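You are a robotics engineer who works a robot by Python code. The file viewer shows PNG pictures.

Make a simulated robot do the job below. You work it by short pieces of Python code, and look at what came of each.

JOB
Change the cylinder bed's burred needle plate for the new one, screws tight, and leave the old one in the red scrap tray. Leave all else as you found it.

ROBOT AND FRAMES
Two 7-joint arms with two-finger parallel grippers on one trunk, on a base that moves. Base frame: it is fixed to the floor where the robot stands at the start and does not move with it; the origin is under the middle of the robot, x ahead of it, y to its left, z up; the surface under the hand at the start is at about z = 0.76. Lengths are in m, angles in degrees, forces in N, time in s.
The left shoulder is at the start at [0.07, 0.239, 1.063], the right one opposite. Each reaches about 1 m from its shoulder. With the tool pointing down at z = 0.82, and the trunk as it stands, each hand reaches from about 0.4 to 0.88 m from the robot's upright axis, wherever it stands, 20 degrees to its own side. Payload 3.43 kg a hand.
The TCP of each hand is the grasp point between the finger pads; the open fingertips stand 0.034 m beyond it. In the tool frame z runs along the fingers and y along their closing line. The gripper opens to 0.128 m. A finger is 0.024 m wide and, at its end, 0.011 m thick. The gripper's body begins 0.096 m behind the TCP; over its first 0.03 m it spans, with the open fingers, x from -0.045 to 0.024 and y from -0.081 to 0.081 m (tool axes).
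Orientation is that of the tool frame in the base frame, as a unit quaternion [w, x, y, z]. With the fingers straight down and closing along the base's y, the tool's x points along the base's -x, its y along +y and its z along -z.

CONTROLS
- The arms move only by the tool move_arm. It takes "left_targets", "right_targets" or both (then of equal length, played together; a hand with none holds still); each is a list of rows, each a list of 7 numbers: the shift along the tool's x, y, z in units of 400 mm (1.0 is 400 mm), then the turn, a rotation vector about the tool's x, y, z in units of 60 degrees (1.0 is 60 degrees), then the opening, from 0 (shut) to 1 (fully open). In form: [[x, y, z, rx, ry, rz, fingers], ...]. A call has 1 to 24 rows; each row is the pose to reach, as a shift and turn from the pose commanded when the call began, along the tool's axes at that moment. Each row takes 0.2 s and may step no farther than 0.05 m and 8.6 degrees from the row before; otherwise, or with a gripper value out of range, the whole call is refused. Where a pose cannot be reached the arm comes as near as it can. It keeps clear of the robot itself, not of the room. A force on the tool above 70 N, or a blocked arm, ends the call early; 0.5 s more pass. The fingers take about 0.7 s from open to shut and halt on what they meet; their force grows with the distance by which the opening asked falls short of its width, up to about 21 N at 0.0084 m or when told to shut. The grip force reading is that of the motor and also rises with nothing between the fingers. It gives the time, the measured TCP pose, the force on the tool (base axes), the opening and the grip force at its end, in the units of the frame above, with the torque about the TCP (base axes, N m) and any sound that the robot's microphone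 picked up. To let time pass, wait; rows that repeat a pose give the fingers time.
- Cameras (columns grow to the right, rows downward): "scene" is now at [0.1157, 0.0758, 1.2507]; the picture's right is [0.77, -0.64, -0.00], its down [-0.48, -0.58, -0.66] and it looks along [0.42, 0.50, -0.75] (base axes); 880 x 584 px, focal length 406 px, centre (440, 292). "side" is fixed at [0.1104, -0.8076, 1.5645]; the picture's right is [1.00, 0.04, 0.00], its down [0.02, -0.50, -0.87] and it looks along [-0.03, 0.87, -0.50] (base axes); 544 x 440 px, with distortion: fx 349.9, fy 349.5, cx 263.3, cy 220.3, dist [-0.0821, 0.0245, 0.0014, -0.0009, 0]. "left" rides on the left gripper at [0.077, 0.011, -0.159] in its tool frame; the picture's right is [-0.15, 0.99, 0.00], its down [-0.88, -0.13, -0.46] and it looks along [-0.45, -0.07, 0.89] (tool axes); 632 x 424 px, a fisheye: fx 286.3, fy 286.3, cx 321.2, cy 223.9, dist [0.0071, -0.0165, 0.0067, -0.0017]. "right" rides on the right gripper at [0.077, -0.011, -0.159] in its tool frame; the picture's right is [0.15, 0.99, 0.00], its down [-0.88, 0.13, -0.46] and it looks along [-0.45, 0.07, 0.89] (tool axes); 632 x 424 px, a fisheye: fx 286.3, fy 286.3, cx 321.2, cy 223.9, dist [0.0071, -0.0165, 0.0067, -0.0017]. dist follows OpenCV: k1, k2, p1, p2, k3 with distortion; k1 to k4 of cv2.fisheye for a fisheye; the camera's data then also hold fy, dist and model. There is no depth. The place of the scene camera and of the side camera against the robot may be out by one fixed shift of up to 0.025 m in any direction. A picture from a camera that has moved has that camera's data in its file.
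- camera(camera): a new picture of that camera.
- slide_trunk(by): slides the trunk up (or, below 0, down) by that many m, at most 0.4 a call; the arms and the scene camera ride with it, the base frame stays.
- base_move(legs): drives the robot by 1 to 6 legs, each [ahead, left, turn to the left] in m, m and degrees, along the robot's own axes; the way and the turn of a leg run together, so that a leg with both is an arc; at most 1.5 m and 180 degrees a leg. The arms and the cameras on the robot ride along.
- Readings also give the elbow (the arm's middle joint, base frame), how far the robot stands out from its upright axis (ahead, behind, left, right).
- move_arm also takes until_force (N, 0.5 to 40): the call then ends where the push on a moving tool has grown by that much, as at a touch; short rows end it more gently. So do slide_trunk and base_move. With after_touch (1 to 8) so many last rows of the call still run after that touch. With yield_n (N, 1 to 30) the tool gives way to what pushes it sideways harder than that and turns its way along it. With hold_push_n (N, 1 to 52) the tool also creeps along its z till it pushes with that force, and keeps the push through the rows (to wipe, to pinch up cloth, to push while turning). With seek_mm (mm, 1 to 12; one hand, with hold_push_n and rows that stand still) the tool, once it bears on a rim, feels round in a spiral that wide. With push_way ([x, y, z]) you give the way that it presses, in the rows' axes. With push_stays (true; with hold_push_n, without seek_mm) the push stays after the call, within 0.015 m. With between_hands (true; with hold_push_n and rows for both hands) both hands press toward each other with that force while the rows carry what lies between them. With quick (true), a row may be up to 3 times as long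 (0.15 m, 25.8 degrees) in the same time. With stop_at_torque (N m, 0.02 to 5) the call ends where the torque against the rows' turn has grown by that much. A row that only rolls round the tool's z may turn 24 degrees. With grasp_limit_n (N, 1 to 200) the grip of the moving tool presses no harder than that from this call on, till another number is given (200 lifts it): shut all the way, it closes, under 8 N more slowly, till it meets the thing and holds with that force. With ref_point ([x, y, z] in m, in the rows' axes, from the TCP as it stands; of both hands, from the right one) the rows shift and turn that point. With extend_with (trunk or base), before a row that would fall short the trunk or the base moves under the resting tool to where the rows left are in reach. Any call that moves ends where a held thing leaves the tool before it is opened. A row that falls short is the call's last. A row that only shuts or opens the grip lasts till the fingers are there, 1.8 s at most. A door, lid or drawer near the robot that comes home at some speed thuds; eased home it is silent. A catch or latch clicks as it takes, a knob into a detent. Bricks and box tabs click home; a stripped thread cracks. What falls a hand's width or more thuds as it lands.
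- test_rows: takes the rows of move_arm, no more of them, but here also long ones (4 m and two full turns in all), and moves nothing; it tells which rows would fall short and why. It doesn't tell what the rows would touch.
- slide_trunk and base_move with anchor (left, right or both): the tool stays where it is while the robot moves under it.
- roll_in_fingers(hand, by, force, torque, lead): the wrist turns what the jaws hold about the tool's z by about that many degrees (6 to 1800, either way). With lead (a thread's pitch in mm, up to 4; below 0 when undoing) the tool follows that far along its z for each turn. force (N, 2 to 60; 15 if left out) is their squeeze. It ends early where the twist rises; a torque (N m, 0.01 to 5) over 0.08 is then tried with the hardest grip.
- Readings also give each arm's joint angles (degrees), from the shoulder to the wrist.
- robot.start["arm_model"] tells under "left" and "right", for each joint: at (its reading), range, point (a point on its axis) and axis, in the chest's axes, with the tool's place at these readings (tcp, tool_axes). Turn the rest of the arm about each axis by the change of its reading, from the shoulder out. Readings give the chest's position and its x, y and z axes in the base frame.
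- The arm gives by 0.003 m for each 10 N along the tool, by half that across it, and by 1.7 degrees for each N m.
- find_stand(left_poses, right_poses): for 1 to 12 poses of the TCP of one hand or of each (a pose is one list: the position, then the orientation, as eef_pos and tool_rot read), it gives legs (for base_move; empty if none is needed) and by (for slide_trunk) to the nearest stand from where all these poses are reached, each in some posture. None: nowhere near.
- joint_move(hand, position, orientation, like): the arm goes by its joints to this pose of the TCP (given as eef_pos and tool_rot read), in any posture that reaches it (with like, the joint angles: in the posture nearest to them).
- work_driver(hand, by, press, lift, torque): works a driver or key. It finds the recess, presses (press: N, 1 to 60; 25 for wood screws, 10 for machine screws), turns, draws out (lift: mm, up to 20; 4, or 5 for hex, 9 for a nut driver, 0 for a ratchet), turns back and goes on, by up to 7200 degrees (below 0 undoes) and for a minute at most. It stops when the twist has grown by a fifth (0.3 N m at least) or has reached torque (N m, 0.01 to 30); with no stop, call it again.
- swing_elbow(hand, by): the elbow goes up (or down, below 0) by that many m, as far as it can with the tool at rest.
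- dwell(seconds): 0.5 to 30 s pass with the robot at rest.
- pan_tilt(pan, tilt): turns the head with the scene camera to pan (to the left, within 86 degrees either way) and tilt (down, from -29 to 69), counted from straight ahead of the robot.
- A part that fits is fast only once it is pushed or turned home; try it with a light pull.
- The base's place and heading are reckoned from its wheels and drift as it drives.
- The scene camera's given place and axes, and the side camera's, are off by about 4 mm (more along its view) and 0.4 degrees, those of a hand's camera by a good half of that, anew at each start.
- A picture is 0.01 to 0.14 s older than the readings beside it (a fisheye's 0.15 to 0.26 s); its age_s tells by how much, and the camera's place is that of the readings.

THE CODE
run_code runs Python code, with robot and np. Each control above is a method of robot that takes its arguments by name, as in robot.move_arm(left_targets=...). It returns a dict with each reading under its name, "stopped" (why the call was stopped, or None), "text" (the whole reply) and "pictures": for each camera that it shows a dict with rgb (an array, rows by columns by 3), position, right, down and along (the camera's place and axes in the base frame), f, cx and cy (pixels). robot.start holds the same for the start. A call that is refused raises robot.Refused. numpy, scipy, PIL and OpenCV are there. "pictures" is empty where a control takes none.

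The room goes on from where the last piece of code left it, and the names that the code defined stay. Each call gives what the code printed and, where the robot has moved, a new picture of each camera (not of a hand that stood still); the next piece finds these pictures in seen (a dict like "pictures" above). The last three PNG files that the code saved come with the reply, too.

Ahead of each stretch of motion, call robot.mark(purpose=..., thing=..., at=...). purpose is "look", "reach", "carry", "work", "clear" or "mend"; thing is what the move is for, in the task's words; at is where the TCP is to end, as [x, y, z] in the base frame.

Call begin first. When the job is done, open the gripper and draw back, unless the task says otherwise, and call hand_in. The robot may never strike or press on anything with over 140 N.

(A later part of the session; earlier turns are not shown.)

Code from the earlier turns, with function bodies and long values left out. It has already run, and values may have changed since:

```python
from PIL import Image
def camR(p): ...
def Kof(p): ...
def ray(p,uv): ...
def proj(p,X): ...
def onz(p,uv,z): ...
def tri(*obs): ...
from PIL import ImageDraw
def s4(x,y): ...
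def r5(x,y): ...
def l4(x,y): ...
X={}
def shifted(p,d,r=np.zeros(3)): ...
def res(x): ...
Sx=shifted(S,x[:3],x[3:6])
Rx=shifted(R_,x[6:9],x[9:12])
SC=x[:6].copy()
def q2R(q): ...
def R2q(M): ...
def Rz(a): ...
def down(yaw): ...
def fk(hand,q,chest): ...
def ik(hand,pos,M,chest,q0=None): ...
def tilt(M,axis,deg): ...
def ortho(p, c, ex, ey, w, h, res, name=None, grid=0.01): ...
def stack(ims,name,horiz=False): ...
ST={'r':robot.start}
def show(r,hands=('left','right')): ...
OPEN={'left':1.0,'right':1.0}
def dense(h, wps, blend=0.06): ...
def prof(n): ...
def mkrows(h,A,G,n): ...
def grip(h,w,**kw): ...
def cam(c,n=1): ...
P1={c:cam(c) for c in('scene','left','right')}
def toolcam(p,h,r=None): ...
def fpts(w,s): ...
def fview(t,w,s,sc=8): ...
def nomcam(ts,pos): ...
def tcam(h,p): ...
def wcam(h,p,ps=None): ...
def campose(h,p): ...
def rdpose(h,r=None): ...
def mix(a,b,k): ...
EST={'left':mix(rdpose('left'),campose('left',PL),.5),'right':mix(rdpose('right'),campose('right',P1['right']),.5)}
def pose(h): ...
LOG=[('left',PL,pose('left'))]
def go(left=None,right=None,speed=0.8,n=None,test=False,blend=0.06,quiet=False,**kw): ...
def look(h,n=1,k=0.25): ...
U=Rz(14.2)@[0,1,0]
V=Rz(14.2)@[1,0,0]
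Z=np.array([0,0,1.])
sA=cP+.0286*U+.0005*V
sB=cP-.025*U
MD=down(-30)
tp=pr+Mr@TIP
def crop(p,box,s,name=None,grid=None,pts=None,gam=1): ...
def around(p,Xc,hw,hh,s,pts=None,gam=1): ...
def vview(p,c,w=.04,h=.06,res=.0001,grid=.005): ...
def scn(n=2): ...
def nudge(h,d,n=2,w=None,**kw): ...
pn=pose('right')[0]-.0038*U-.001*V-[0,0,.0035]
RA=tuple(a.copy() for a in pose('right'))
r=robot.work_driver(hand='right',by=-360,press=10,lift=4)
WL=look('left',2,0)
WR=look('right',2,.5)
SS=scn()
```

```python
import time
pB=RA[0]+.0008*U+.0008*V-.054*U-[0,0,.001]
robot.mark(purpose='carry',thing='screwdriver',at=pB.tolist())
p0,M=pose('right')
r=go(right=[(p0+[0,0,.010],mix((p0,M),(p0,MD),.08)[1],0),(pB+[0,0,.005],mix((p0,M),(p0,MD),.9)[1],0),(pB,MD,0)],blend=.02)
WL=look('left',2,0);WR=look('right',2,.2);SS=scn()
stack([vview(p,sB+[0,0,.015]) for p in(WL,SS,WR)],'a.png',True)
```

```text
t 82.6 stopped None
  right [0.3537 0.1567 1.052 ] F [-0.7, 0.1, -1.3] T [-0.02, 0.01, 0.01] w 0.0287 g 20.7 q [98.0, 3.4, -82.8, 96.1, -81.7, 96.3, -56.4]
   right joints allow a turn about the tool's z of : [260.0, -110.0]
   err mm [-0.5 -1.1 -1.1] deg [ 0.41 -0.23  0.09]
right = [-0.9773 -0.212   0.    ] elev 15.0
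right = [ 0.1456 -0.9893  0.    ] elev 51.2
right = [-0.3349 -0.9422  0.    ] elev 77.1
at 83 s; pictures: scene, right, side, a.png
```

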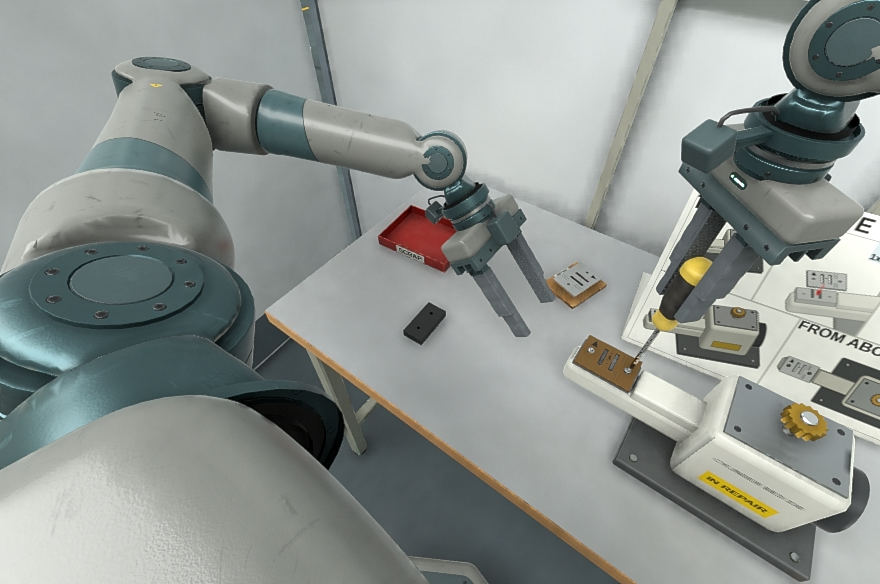

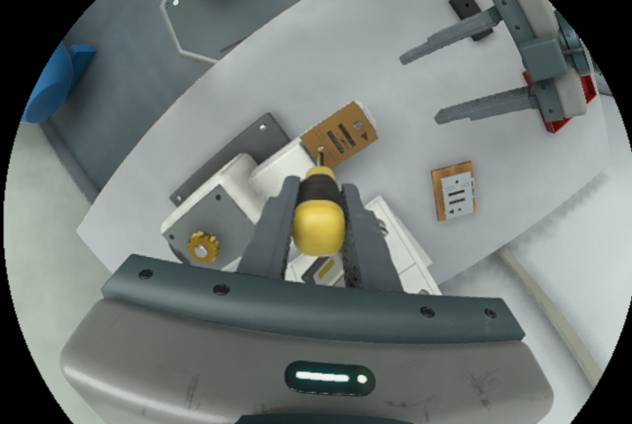

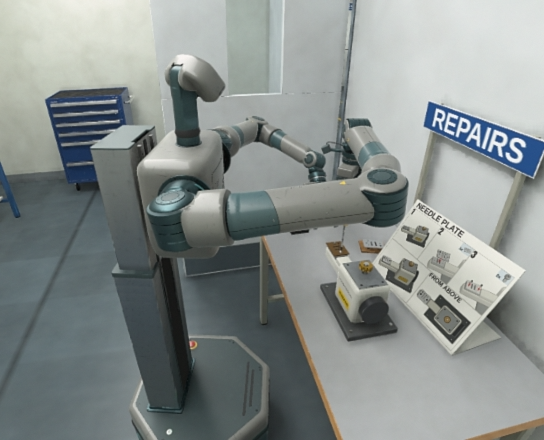

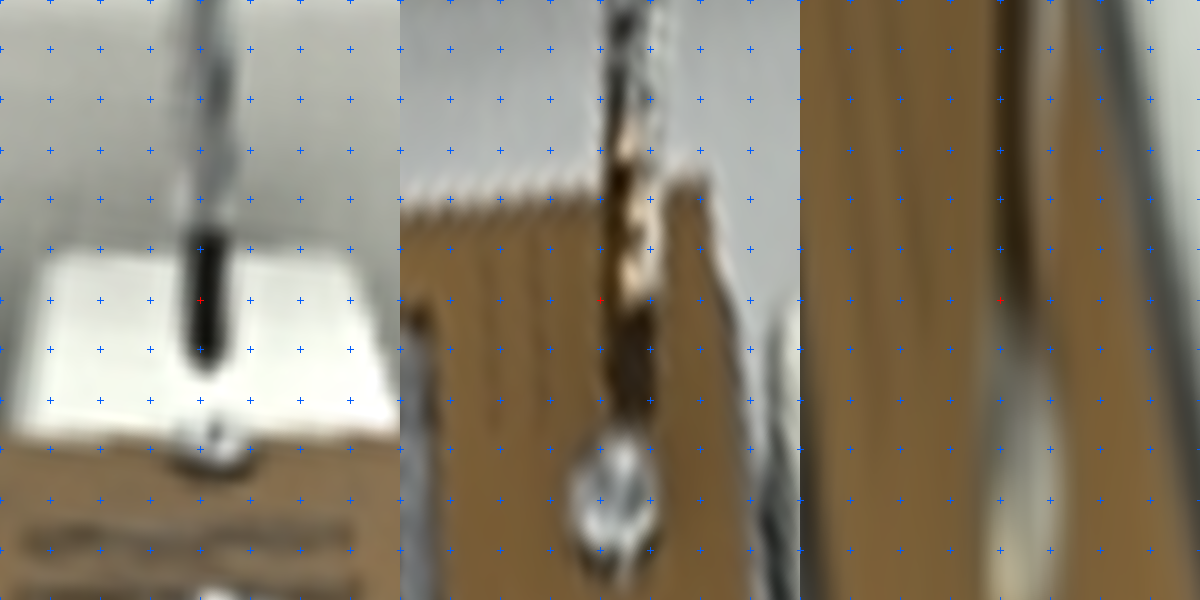

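```python
r=nudge('right',.0012*U-.0007*V,n=1)
RB=tuple(a.copy() for a in pose('right'))
robot.mark(purpose='work',thing='needle plate screw',at=(RB[0]-[0,0,.007]).tolist())
r=robot.work_driver(hand='right',by=-170,press=10,lift=4); show(r,('right',))
EST['right']=rdpose('right')
WL=look('left',2,0);WR=look('right',2,.5);SS=scn()
stack([vview(p,sB+[0,0,.015]) for p in(WL,SS,WR)],'a.png',True)
print(pose('right'))
```

```text
t 83.3 stopped None
  right [0.3538 0.1583 1.0524] F [-0.4, 0.6, -0.9] T [0.04, 0.04, 0.05] w 0.0287 g 21.1 q [98.0, 3.1, -82.8, 96.0, -81.7, 96.3, -56.2]
   right joints allow a turn about the tool's z of : [260.0, -110.0]
   err mm [ 1.1  0.1 -0.3] deg [ 0.   -0.18 -0.14]
t 129.8 stopped None
  right [0.3537 0.1582 1.0477] F [0.6, 0.0, -0.4] T [-0.01, 0.04, 0.04] w 0.0287 g 21.1 q [97.9, 3.2, -83.4, 95.7, -81.5, 95.9, -43.6]
   turned : -168.0
right = [-0.9773 -0.212   0.    ] elev 15.0
right = [ 0.1452 -0.9894  0.    ] elev 51.1
right = [-0.5581 -0.8297  0.    ] elev 77.1
(array([0.3542, 0.158 , 1.0474]), array([[-0.7312,  0.6822, -0.0028],
       [ 0.6822,  0.7312,  0.0027],
       [ 0.0039,  0.0001, -1.    ]]))
at 130 s; pictures: scene, right, side, a.png
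```

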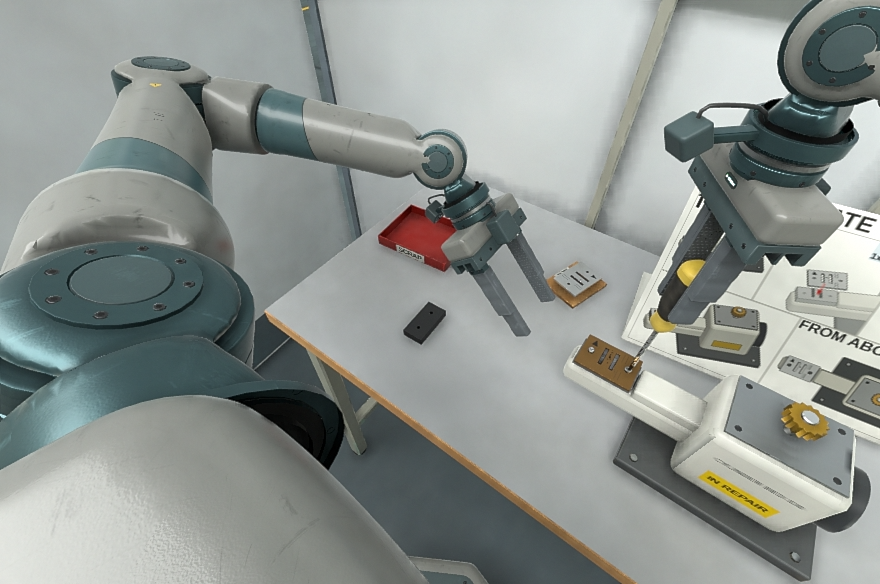

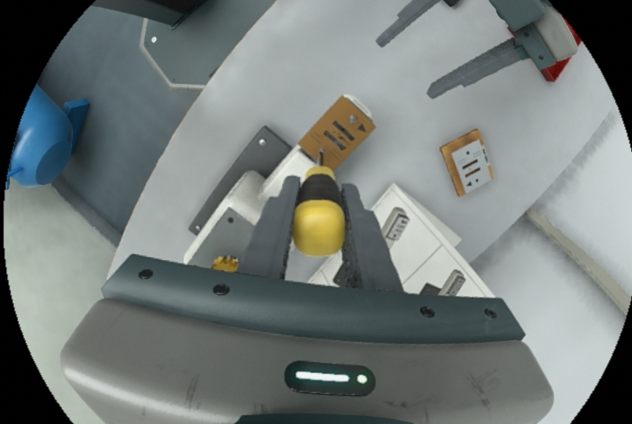

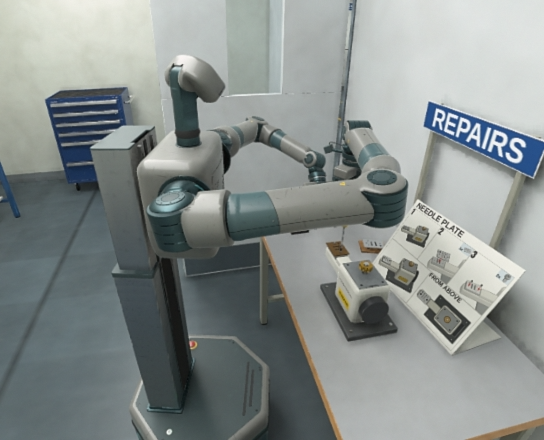

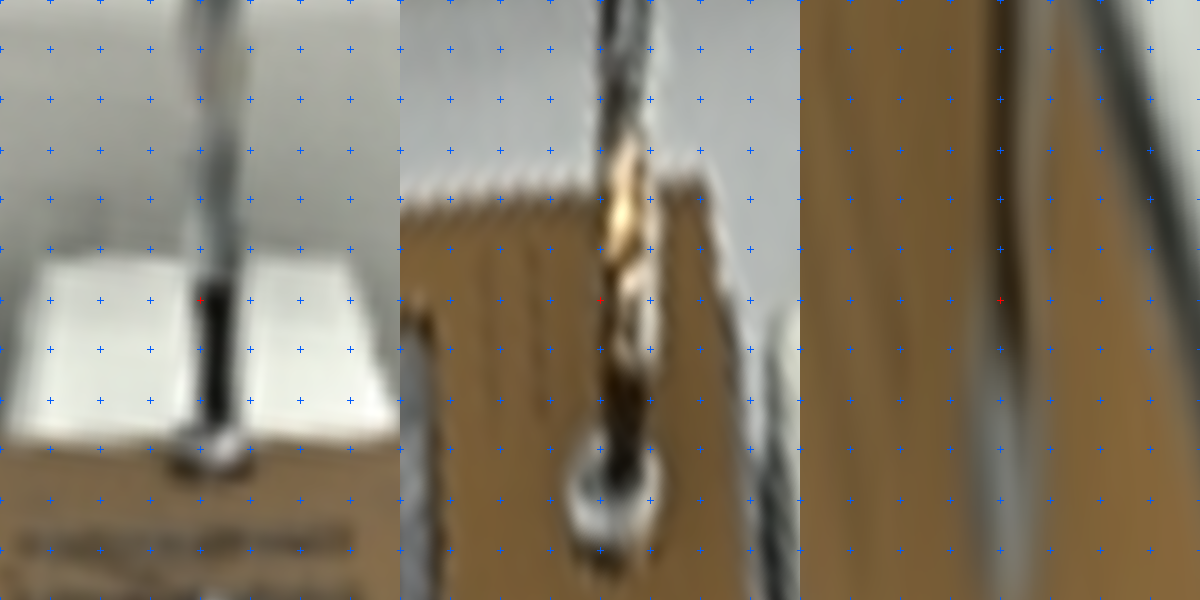

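```python
print('housing corner screw',tri((Sx,(667,443)),(Rx,(337,77))), 'gear',tri((Sx,(764,429)),(Rx,(293,111))))
RBend=tuple(a.copy() for a in pose('right'))
p0,M=pose('right')
pRp=np.array([.24,-.09,1.075]); MRp=down(-25)
wr=[(p0+[0,0,.03],None,0),([.25,.08,1.085],MRp,0),(pRp,MRp,0)]
sA2=sA-.001*V-.002*U
MA=down(-75.8); zP=0.868
pl,Ml=pose('left')
wl=[(pl+[0,0,.025],mix((pl,Ml),(pl,MA),.5)[1],.05),([sA2[0],sA2[1],zP+.034+.016],MA,.024)]
go(left=wl,right=wr,test=True,blend=.04)
```

```text
housing corner screw (array([0.3486, 0.0314, 0.9137]), [0.0008, 0.0008]) gear (array([ 0.3908, -0.0077,  0.9487]), [0.0003, 0.0003])
rows 12 maxstep 0.7356013999513344
every row is in reach
at 130 s; pictures: scene, side
```

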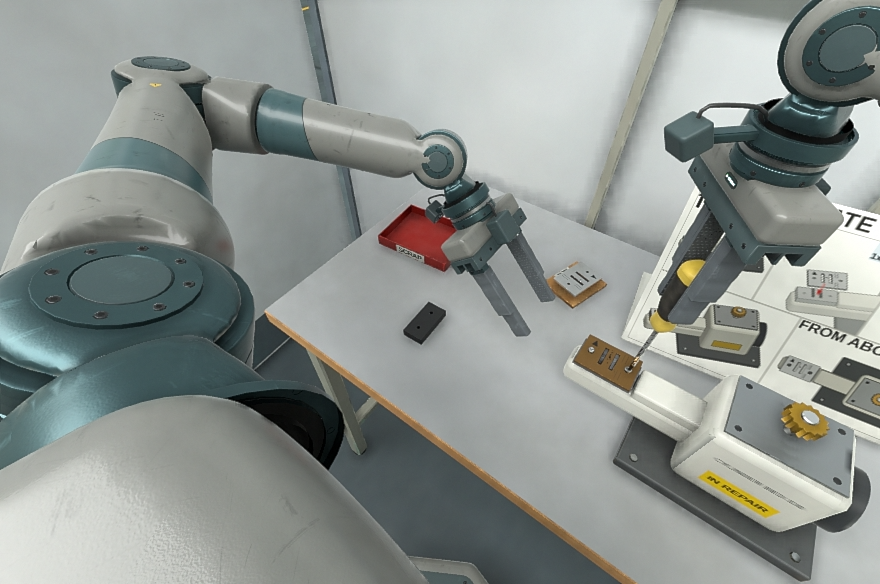

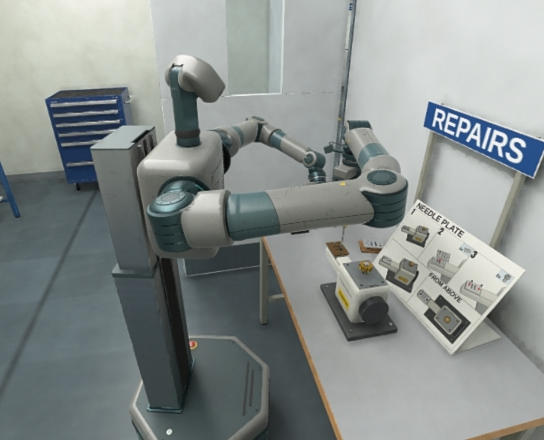

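```python
robot.mark(purpose='reach',thing='needle plate screw',at=[float(sA2[0]),float(sA2[1]),zP+.0345])
r=go(left=wl,right=wr,blend=.04,speed=.7)
WL=look('left',2);WR=look('right',2);SS=scn()
cP=(sA2-.027*U); cP[2]=zP
stack([ortho(p,cP,-U,V,.11,.07,.0001,grid=.005) for p in(WL,)],'a.png')
pl,Ml=pose('left');w=ST['r']['left_width']
def ftips(h='left'):
    pl,Ml=pose(h);w=ST['r'][h+'_width']
    return [pl+Ml@np.array([x,s*w/2,.034]) for x in(-.012,.012) for s in(-1,1)]
stack([around(p,sA2,40,40,7,ftips()+[sA2]) for p in(WR,SS)],'b.png',True)
```

```text
t 133.5 stopped None
  left [0.3421 0.2109 0.9158] F [0.0, -1.2, -0.2] T [-0.02, -0.01, 0.0] w 0.0246 g 0.2 q [85.6, 39.9, -89.0, 122.7, 85.9, -90.4, 6.8]
  right [ 0.2401 -0.0882  1.0733] F [-0.3, 0.2, -1.3] T [-0.02, 0.0, -0.02] w 0.0287 g 21.3 q [98.4, 36.3, -73.8, 135.4, -70.1, 99.8, -53.2]
   left joints allow a turn about the tool's z of : [170.0, -160.0]
   right joints allow a turn about the tool's z of : [260.0, -120.0]
   err mm [ 1.4 -0.  -2.2] deg [ 0.16  0.02 -0.23]
   err mm [ 0.1  1.8 -1.7] deg [ 0.    0.   -0.29]
box 484 127 scale 7
box 551 308 scale 7
at 133 s; pictures: scene, right, left, side, a.png, b.png
```

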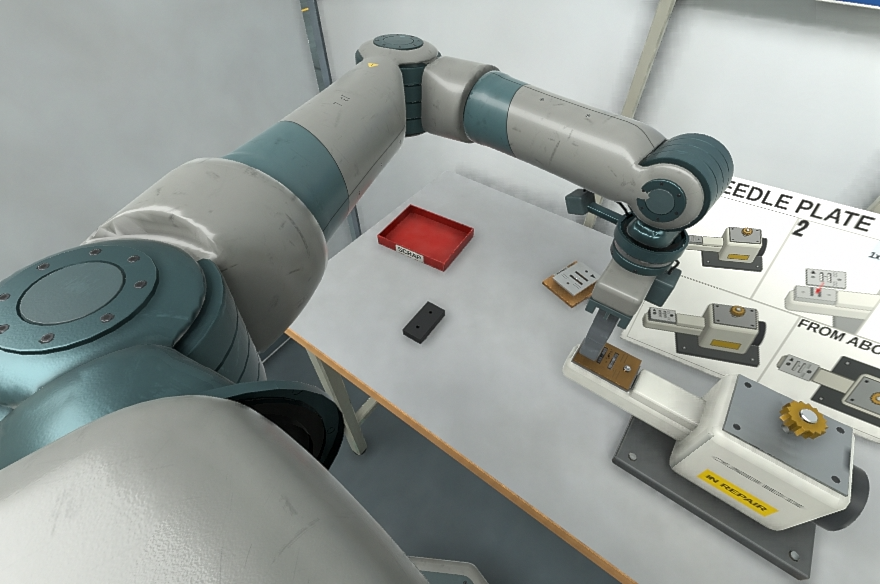

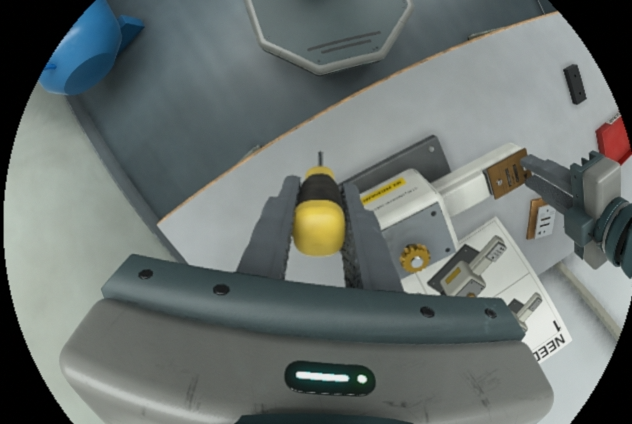

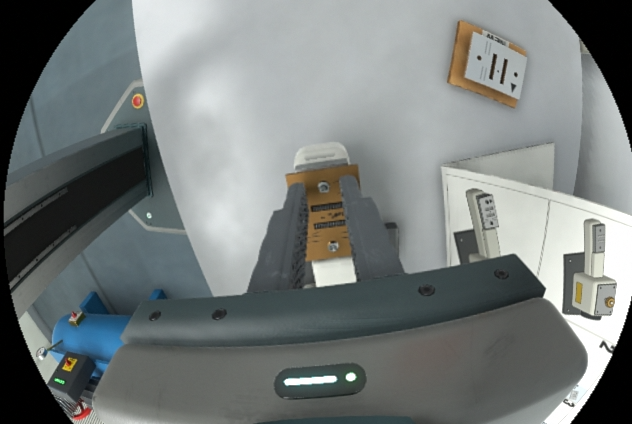

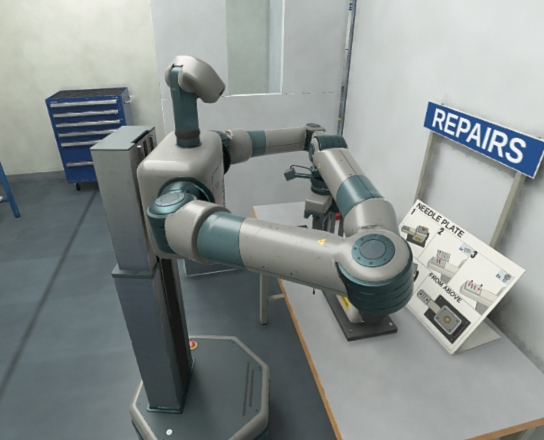

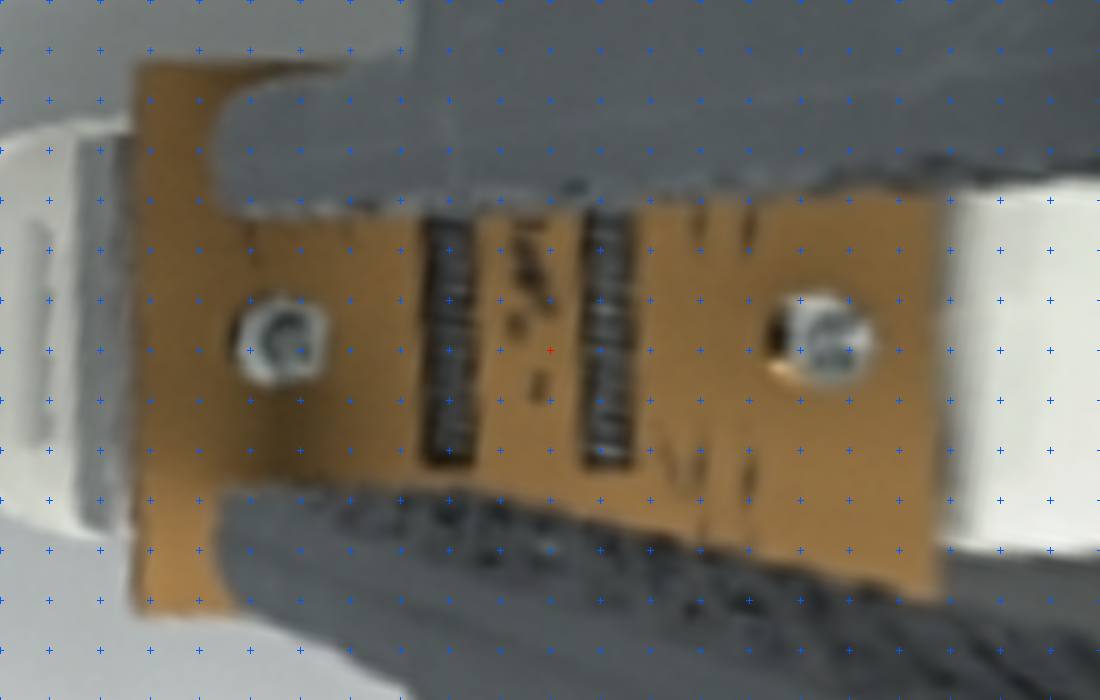

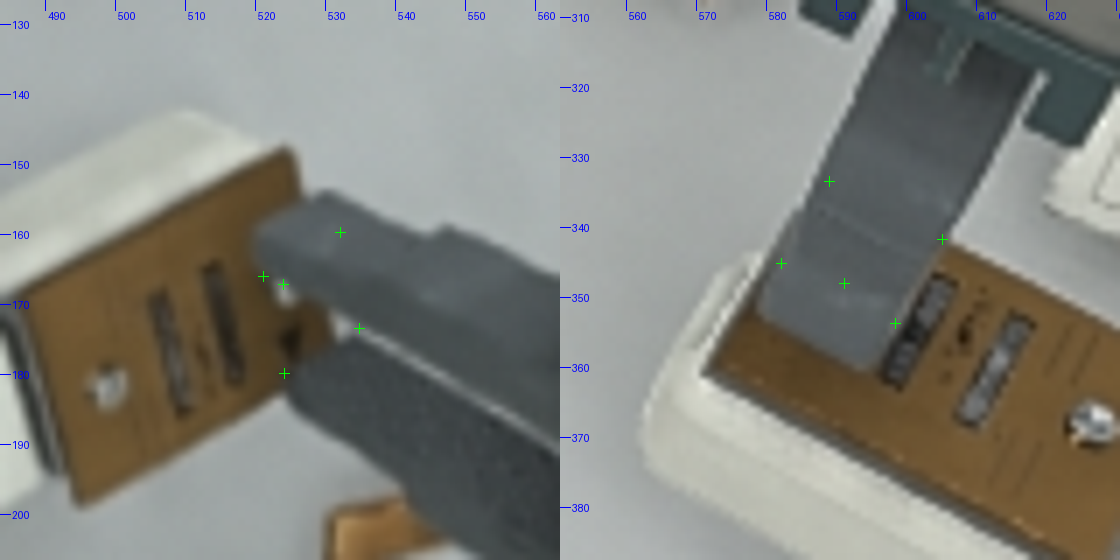

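```python
def guarded(h,lat,steps,F=3,w=None,after=None,**kw):
    # down (base -z) by the steps given in mm, the sideways shift taken in the first two rows
    p0,M=pose(h); g=OPEN[h] if w is None else w/.128; cum=np.cumsum(steps)/1000; rows=[]
    for i,d in enumerate(cum):
        dv=np.array([lat[0],lat[1],0])*min(1,(i+1)/2)-[0,0,d]; rows.append([float(v) for v in M.T@dv/.4]+[0,0,0,g])
    if after is not None:
        rows.append([float(v) for v in M.T@(dv+[0,0,after/1000])/.4]+[0,0,0,g]); kw['after_touch']=1
    r=robot.move_arm(**{h+'_targets':rows},until_force=F,**kw); OPEN[h]=g; show(r,(h,))
    pn=p0+[lat[0],lat[1],-cum[-1]]
    if r['stopped']: pn[2]=r[h+'_eef_pos'][2]
    EST[h]=(pn,M); print('   est',pn); return r
sA3=cP+.0278*U+.001*V
pl,Ml=pose('left'); print(pl,Ml[:,2]); ft=pl+.034*Ml[:,2]; print(sA3-ft)
r=guarded('left',sA3-ft,[4,3,2]+[1]*11,F=2.5,w=.02)
WL=look('left',2,0);SS=scn();WR=look('right',2,0)
print(campose('left',LOG[-1][1])[0])
def toolview(h,p,z,w=.05,hh=.05,res=.0001,grid=.005):
    # picture's right = tool -x, up = tool +y
    return ortho(tcam(h,p),np.array([0,0,z]),np.array([-1.,0,0]),np.array([0,1.,0]),w,hh,res,grid=grid)
toolview('left',WL,.034-.003,.12,.07).save('a.png')
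stack([around(p,sA2,40,40,7,ftips()+[sA2]) for p in(WR,SS)],'b.png',True)
```

```text
[0.3413 0.2108 0.9173] [ 0.0006  0.0017 -1.    ]
[ 0.0001  0.0011 -0.0153]
t 135.8 stopped stopped in row 9 (left hand): the force on the tool changed by as much as was asked; the commanded pose now lies on the row's line, as far along as the tool got
  left [0.3426 0.2116 0.9036] F [0.0, -0.5, -0.4] T [-0.06, -0.06, -0.01] w 0.0197 g 0.0 q [84.3, 40.1, -89.6, 122.4, 84.4, -89.7, 6.4]
   left joints allow a turn about the tool's z of : [170.0, -170.0]
   stopped in row 9 (left hand) : the force on the tool changed by as much as was asked; the commanded pose now lies on the row's line, as far along as the tool got
   est [0.3414 0.2119 0.9036]
[ 0.2397 -0.0885  1.0725]
box 484 127 scale 7
box 551 308 scale 7
at 136 s; pictures: scene, left, side, a.png, b.png
```

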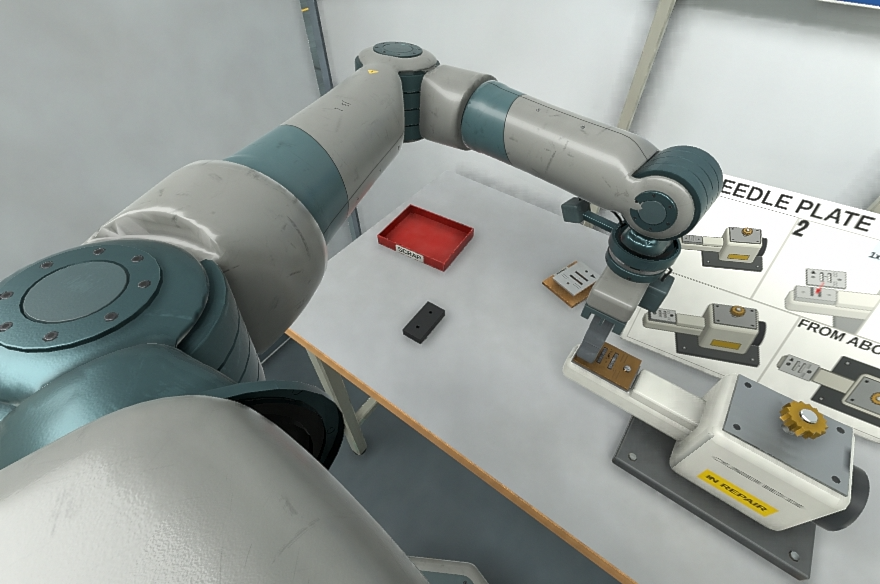

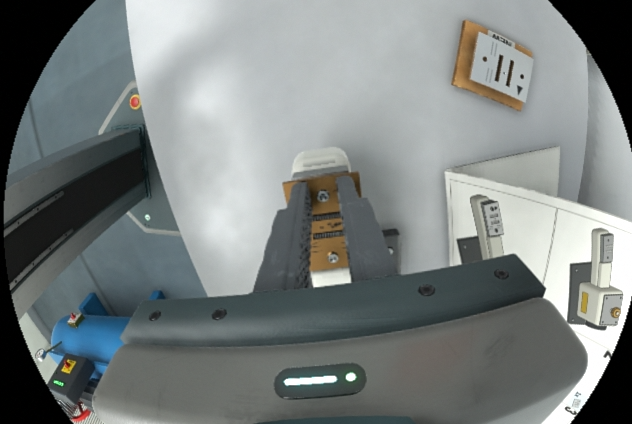

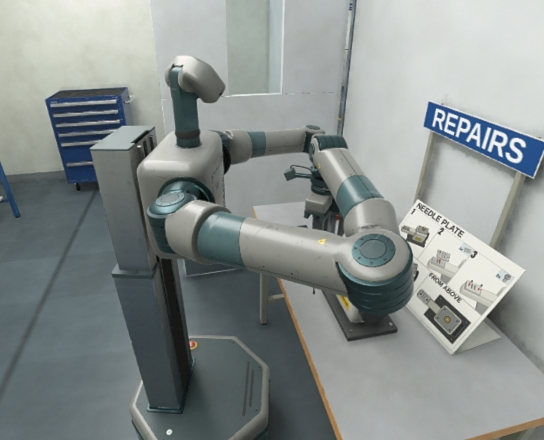

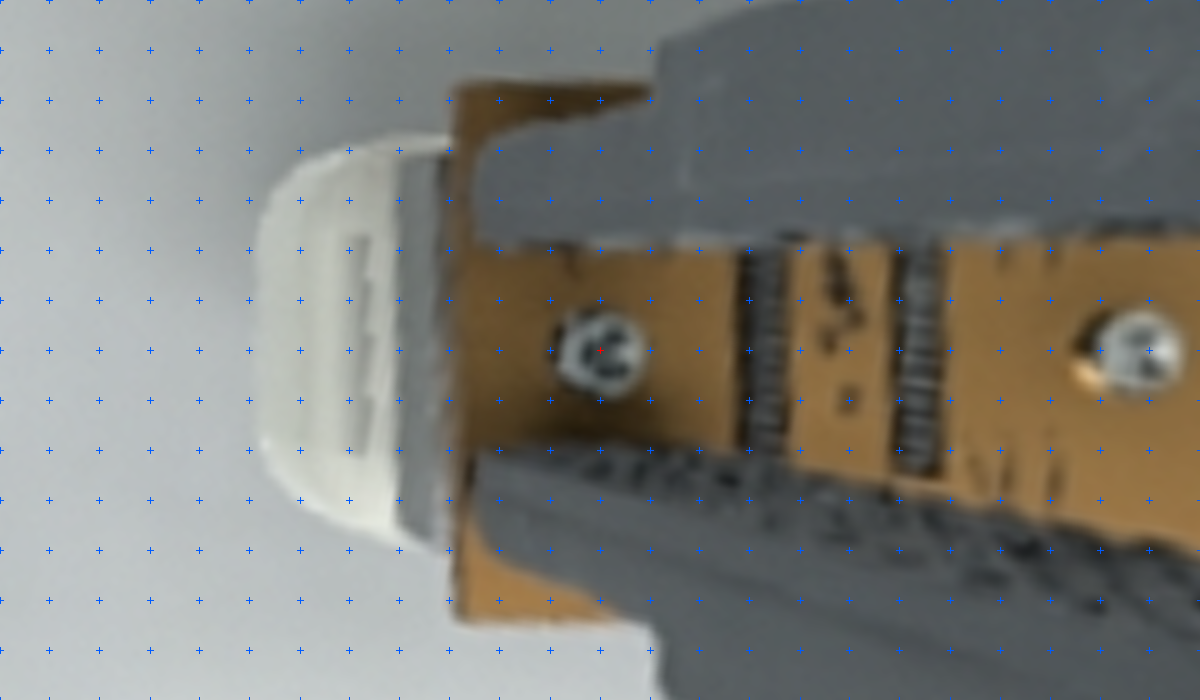

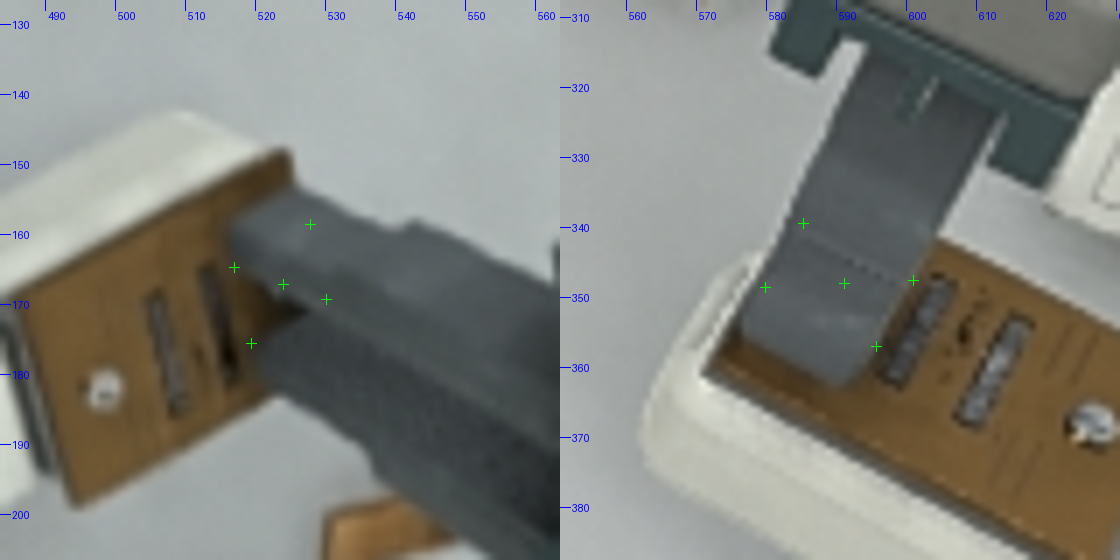

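```python
LA=tuple(a.copy() for a in pose('left')); IMG={'A_touch':WL}
robot.mark(purpose='work',thing='needle plate screw',at=(LA[0]+[0,0,.006]).tolist())
r=robot.roll_in_fingers(hand='left',by=-720,force=15,lead=-0.8); ST['r']=r; print(r['text'])
EST['left']=rdpose('left'); WL=look('left',2,.5);SS=scn();WR=look('right',2,0); print(pose('left'))
toolview('left',WL,.034-.003,.12,.07).save('a.png')
stack([around(p,sA2,40,40,7) for p in(WR,SS)],'b.png',True)
```

```text
time: 166.7
left_eef_pos: [0.3408, 0.2124, 0.9064]
left_tool_rot: [0.001, 0.619, 0.786, 0.003]
left_force: [1.8, 0.5, -1.0]
left_mean force: [0.96, -0.04, -1.83]
left_wrist_torque: [0.07, -0.03, 0.02]
left_width: 0.0152
left_grip_force: 0.0
left_joint angles: [73.6, 39.0, -75.5, 122.8, 80.8, -100.2, 5.0]
left_elbow: [0.2528, 0.5346, 1.0902]
right_eef_pos: [0.2404, -0.088, 1.0731]
right_tool_rot: [0.0, 0.219, 0.976, 0.0]
right_force: [0.0, -0.7, -1.7]
right_mean force: [0.19, -0.17, -0.96]
right_wrist_torque: [-0.01, -0.04, -0.02]
right_width: 0.0287
right_grip_force: 21.0
right_joint angles: [98.4, 36.3, -73.9, 135.4, -70.2, 99.7, -53.2]
right_elbow: [0.2692, -0.4182, 1.2416]
trunk travel left (down, up): [-0.662, 0.278]
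robot x, y, heading: [-0.1569, 0.0529, -0.2]
stands out: [0.567, 0.299, 0.561, 0.544]
chest position: [-0.1515, 0.0512, 1.1817]
chest axes: [[1.0, -0.0012, -0.0041], [0.0012, 1.0, -0.0001], [0.0041, 0.0001, 1.0]]
head pan, tilt: [50.2, 48.8]
fingers rolled: -720.0
strokes: 6
(array([0.3412, 0.2125, 0.9069]), array([[-0.2357,  0.9718,  0.0054],
       [ 0.9718,  0.2357,  0.0036],
       [ 0.0022,  0.0061, -1.    ]]))
box 484 127 scale 7
box 551 308 scale 7
at 167 s; pictures: scene, left, side, a.png, b.png
```

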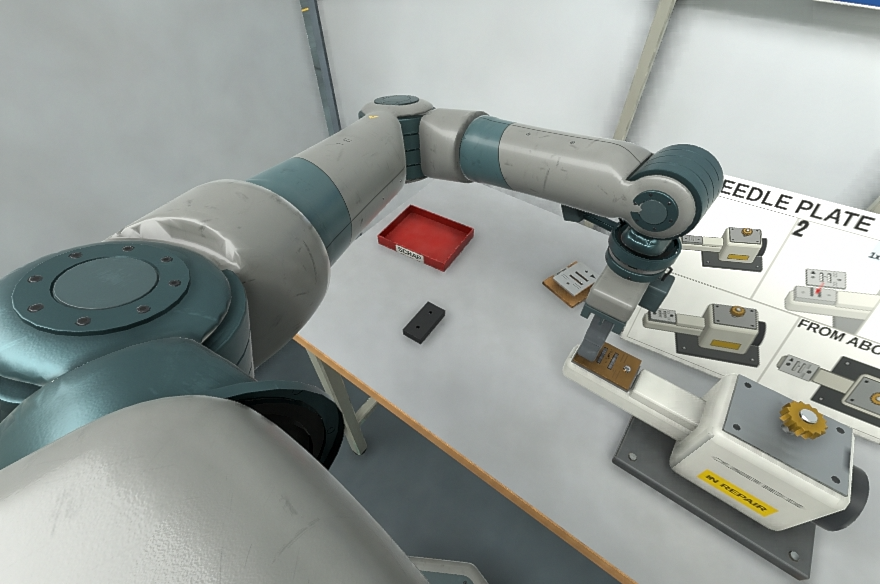

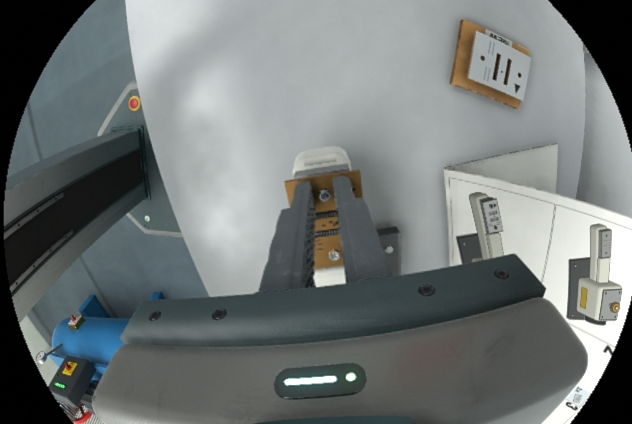

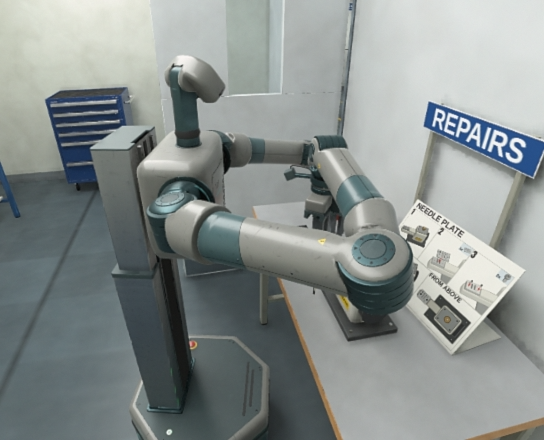

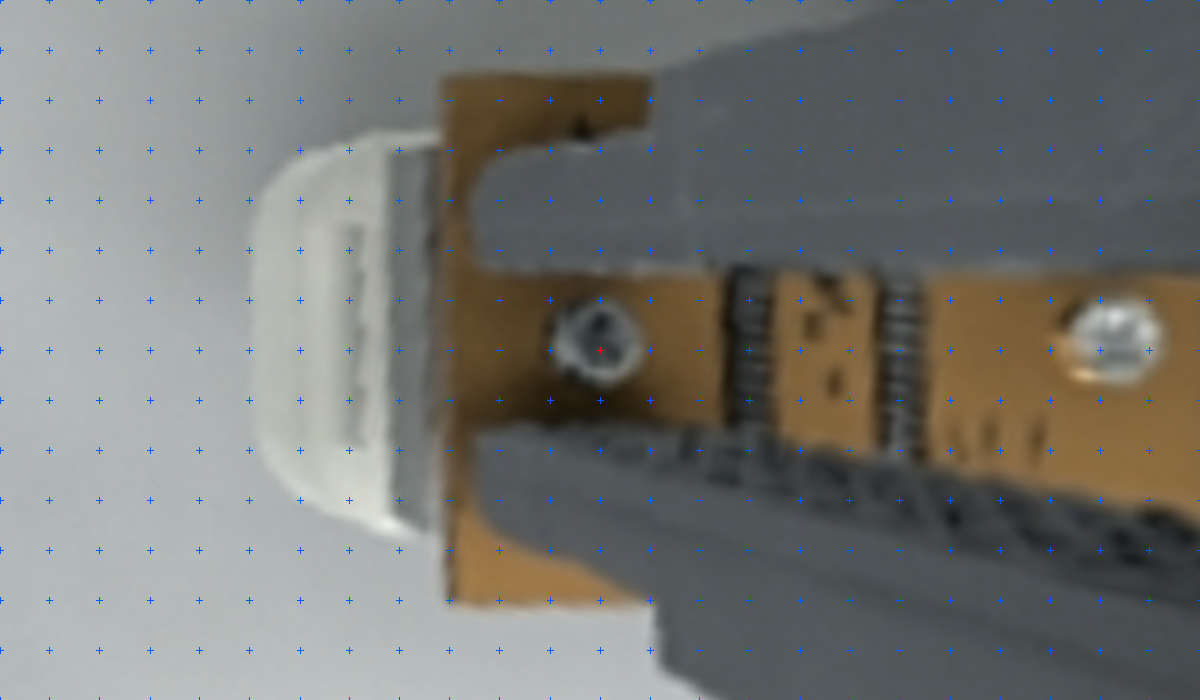

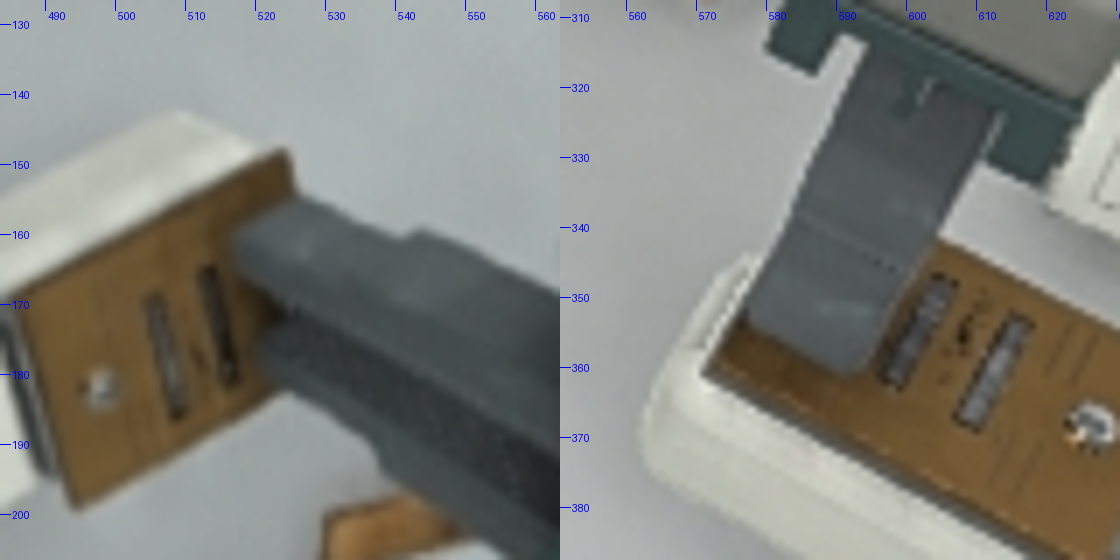

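```python
r=nudge('left',.0007*V-[0,0,.0018],n=1)
r=robot.roll_in_fingers(hand='left',by=-1080,force=15,lead=-0.8); show(r,('left',))
EST['left']=rdpose('left'); WL=look('left',2,.5);SS=scn();WR=look('right',2,0); print(pose('left'))
toolview('left',WL,.034-.003,.12,.07).save('a.png')
stack([around(p,sA2,40,40,7) for p in(WR,SS)],'b.png',True)
```

```text
t 167.6 stopped None
  left [0.342  0.2119 0.9036] F [-0.6, -0.2, -0.3] T [-0.02, 0.02, 0.02] w 0.0202 g 0.0 q [73.4, 39.0, -75.6, 122.6, 80.7, -100.1, 4.8]
   left joints allow a turn about the tool's z of : [170.0, -170.0]
   err mm [ 0.1 -0.8 -1.5] deg [-0.01  0.01 -0.08]
t 195.1 stopped it has come off its thread and is still held
  left [0.3416 0.2117 0.9091] F [-0.2, 0.6, 0.2] T [0.04, -0.01, -0.05] w 0.0083 g 16.4 q [68.0, 37.2, -67.5, 122.7, 79.2, -106.8, 154.7]
   fingers rolled : -690.0
   strokes : 5
(array([0.3407, 0.2114, 0.9097]), array([[-0.2729, -0.962 ,  0.0024],
       [-0.962 ,  0.273 ,  0.0074],
       [-0.0078, -0.0003, -1.    ]]))
box 484 127 scale 7
box 551 308 scale 7
at 195 s; pictures: scene, left, side, a.png, b.png
```

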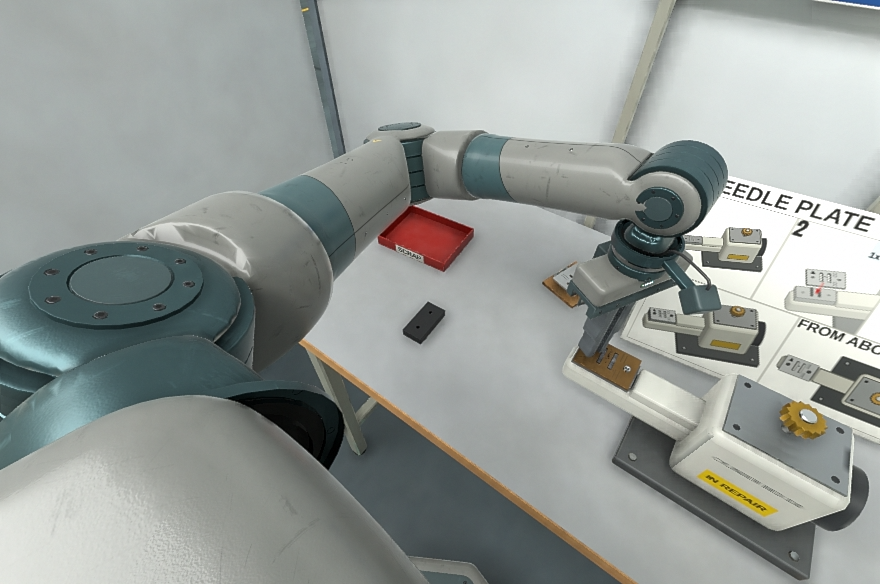

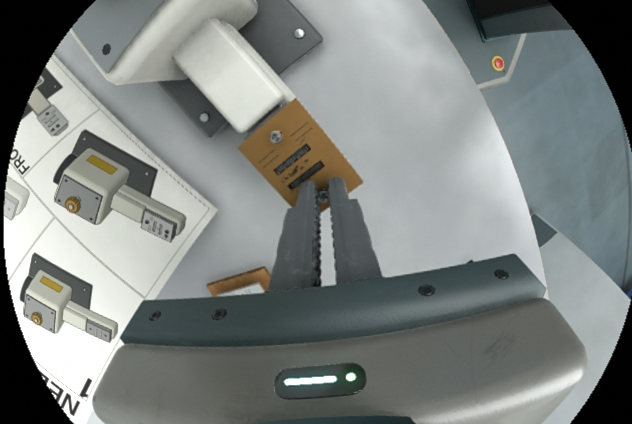

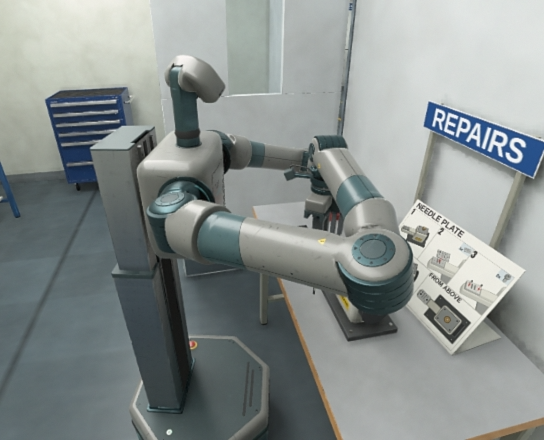

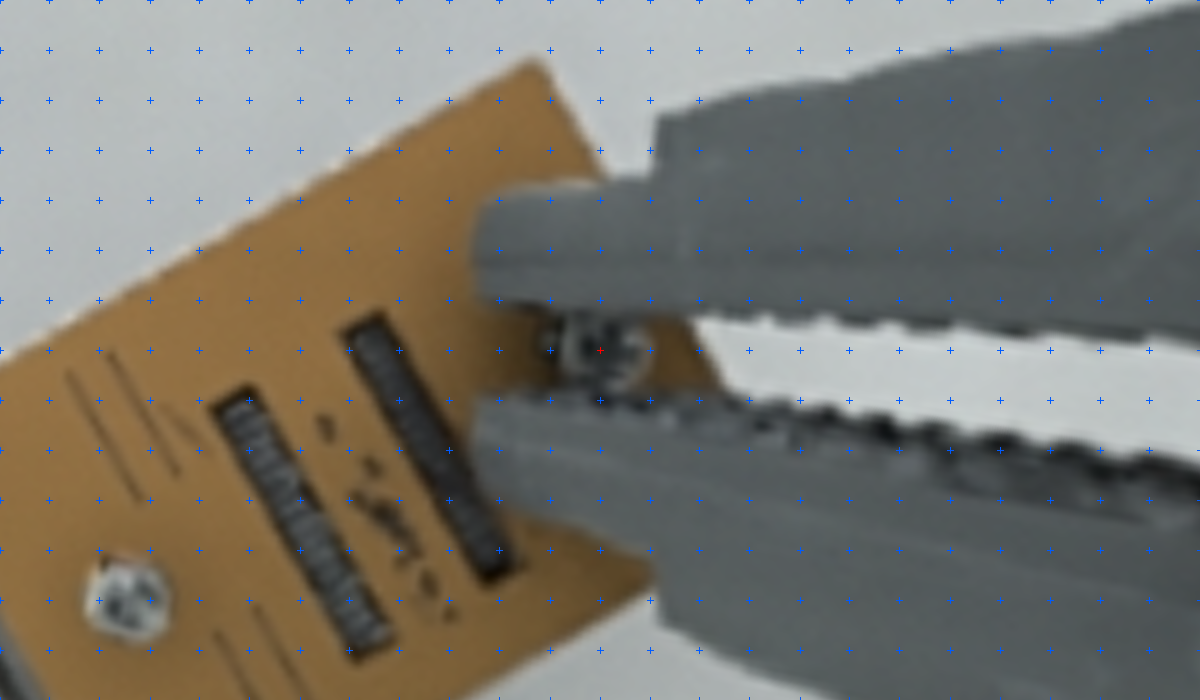

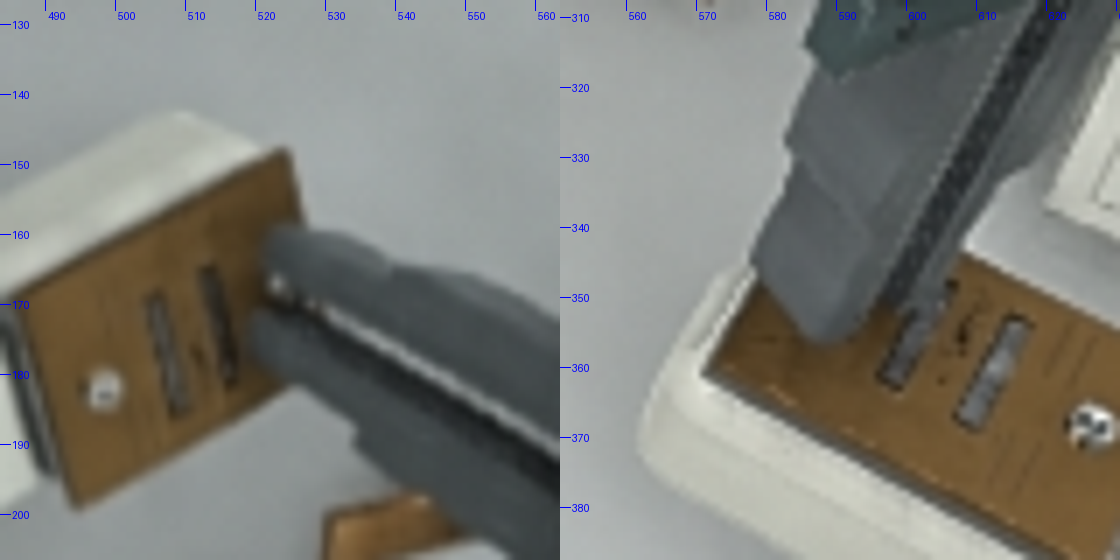

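```python
r=grip('left',0)
WL=look('left',2,.2)
im0=toolview('left',WL,.031,.05,.06)
cB=(X['blk1']+X['blk2'])/2+[.005,0,0]; cB[2]=.777
EX=np.array([1.,0,0]);EY=np.array([0,1.,0])
ims=[ortho(wcam(*LOG[i]),cB,EX,EY,.11,.09,.0002) for i in(0,1)]
ims2=[ortho(wcam('left',P1['left'],campose('left',P1['left'])),cB,EX,EY,.11,.09,.0002),ortho(wcam(*LOG[5]),cB,EX,EY,.11,.09,.0002)]
stack([np.concatenate([np.asarray(i) for i in ims],1),np.concatenate([np.asarray(i) for i in ims2],1)],'a.png'); im0.save('b.png')
print(cB,[wcam(*LOG[i])['position'] for i in(0,1,5)],P1['left']['position'])
```

```text
t 195.3 stopped None
  left [0.3416 0.2117 0.9091] F [0.3, 0.1, -0.4] T [0.0, -0.02, -0.01] w 0.0083 g 16.1 q [68.0, 37.2, -67.5, 122.7, 79.2, -106.8, 154.7]
   left_mean force : [-0.07, -0.23, 0.2]
   right_mean force : [0.16, -0.52, -0.89]
   left joints allow a turn about the tool's z of : [320.0, -20.0]
[0.2342 0.4648 0.777 ] [array([0.3899, 0.4789, 1.0247]), array([0.3989, 0.4755, 0.9576]), array([0.2949, 0.1574, 1.1449])] [0.274  0.5987 1.2994]
at 195 s; pictures: scene, side, a.png, b.png
```

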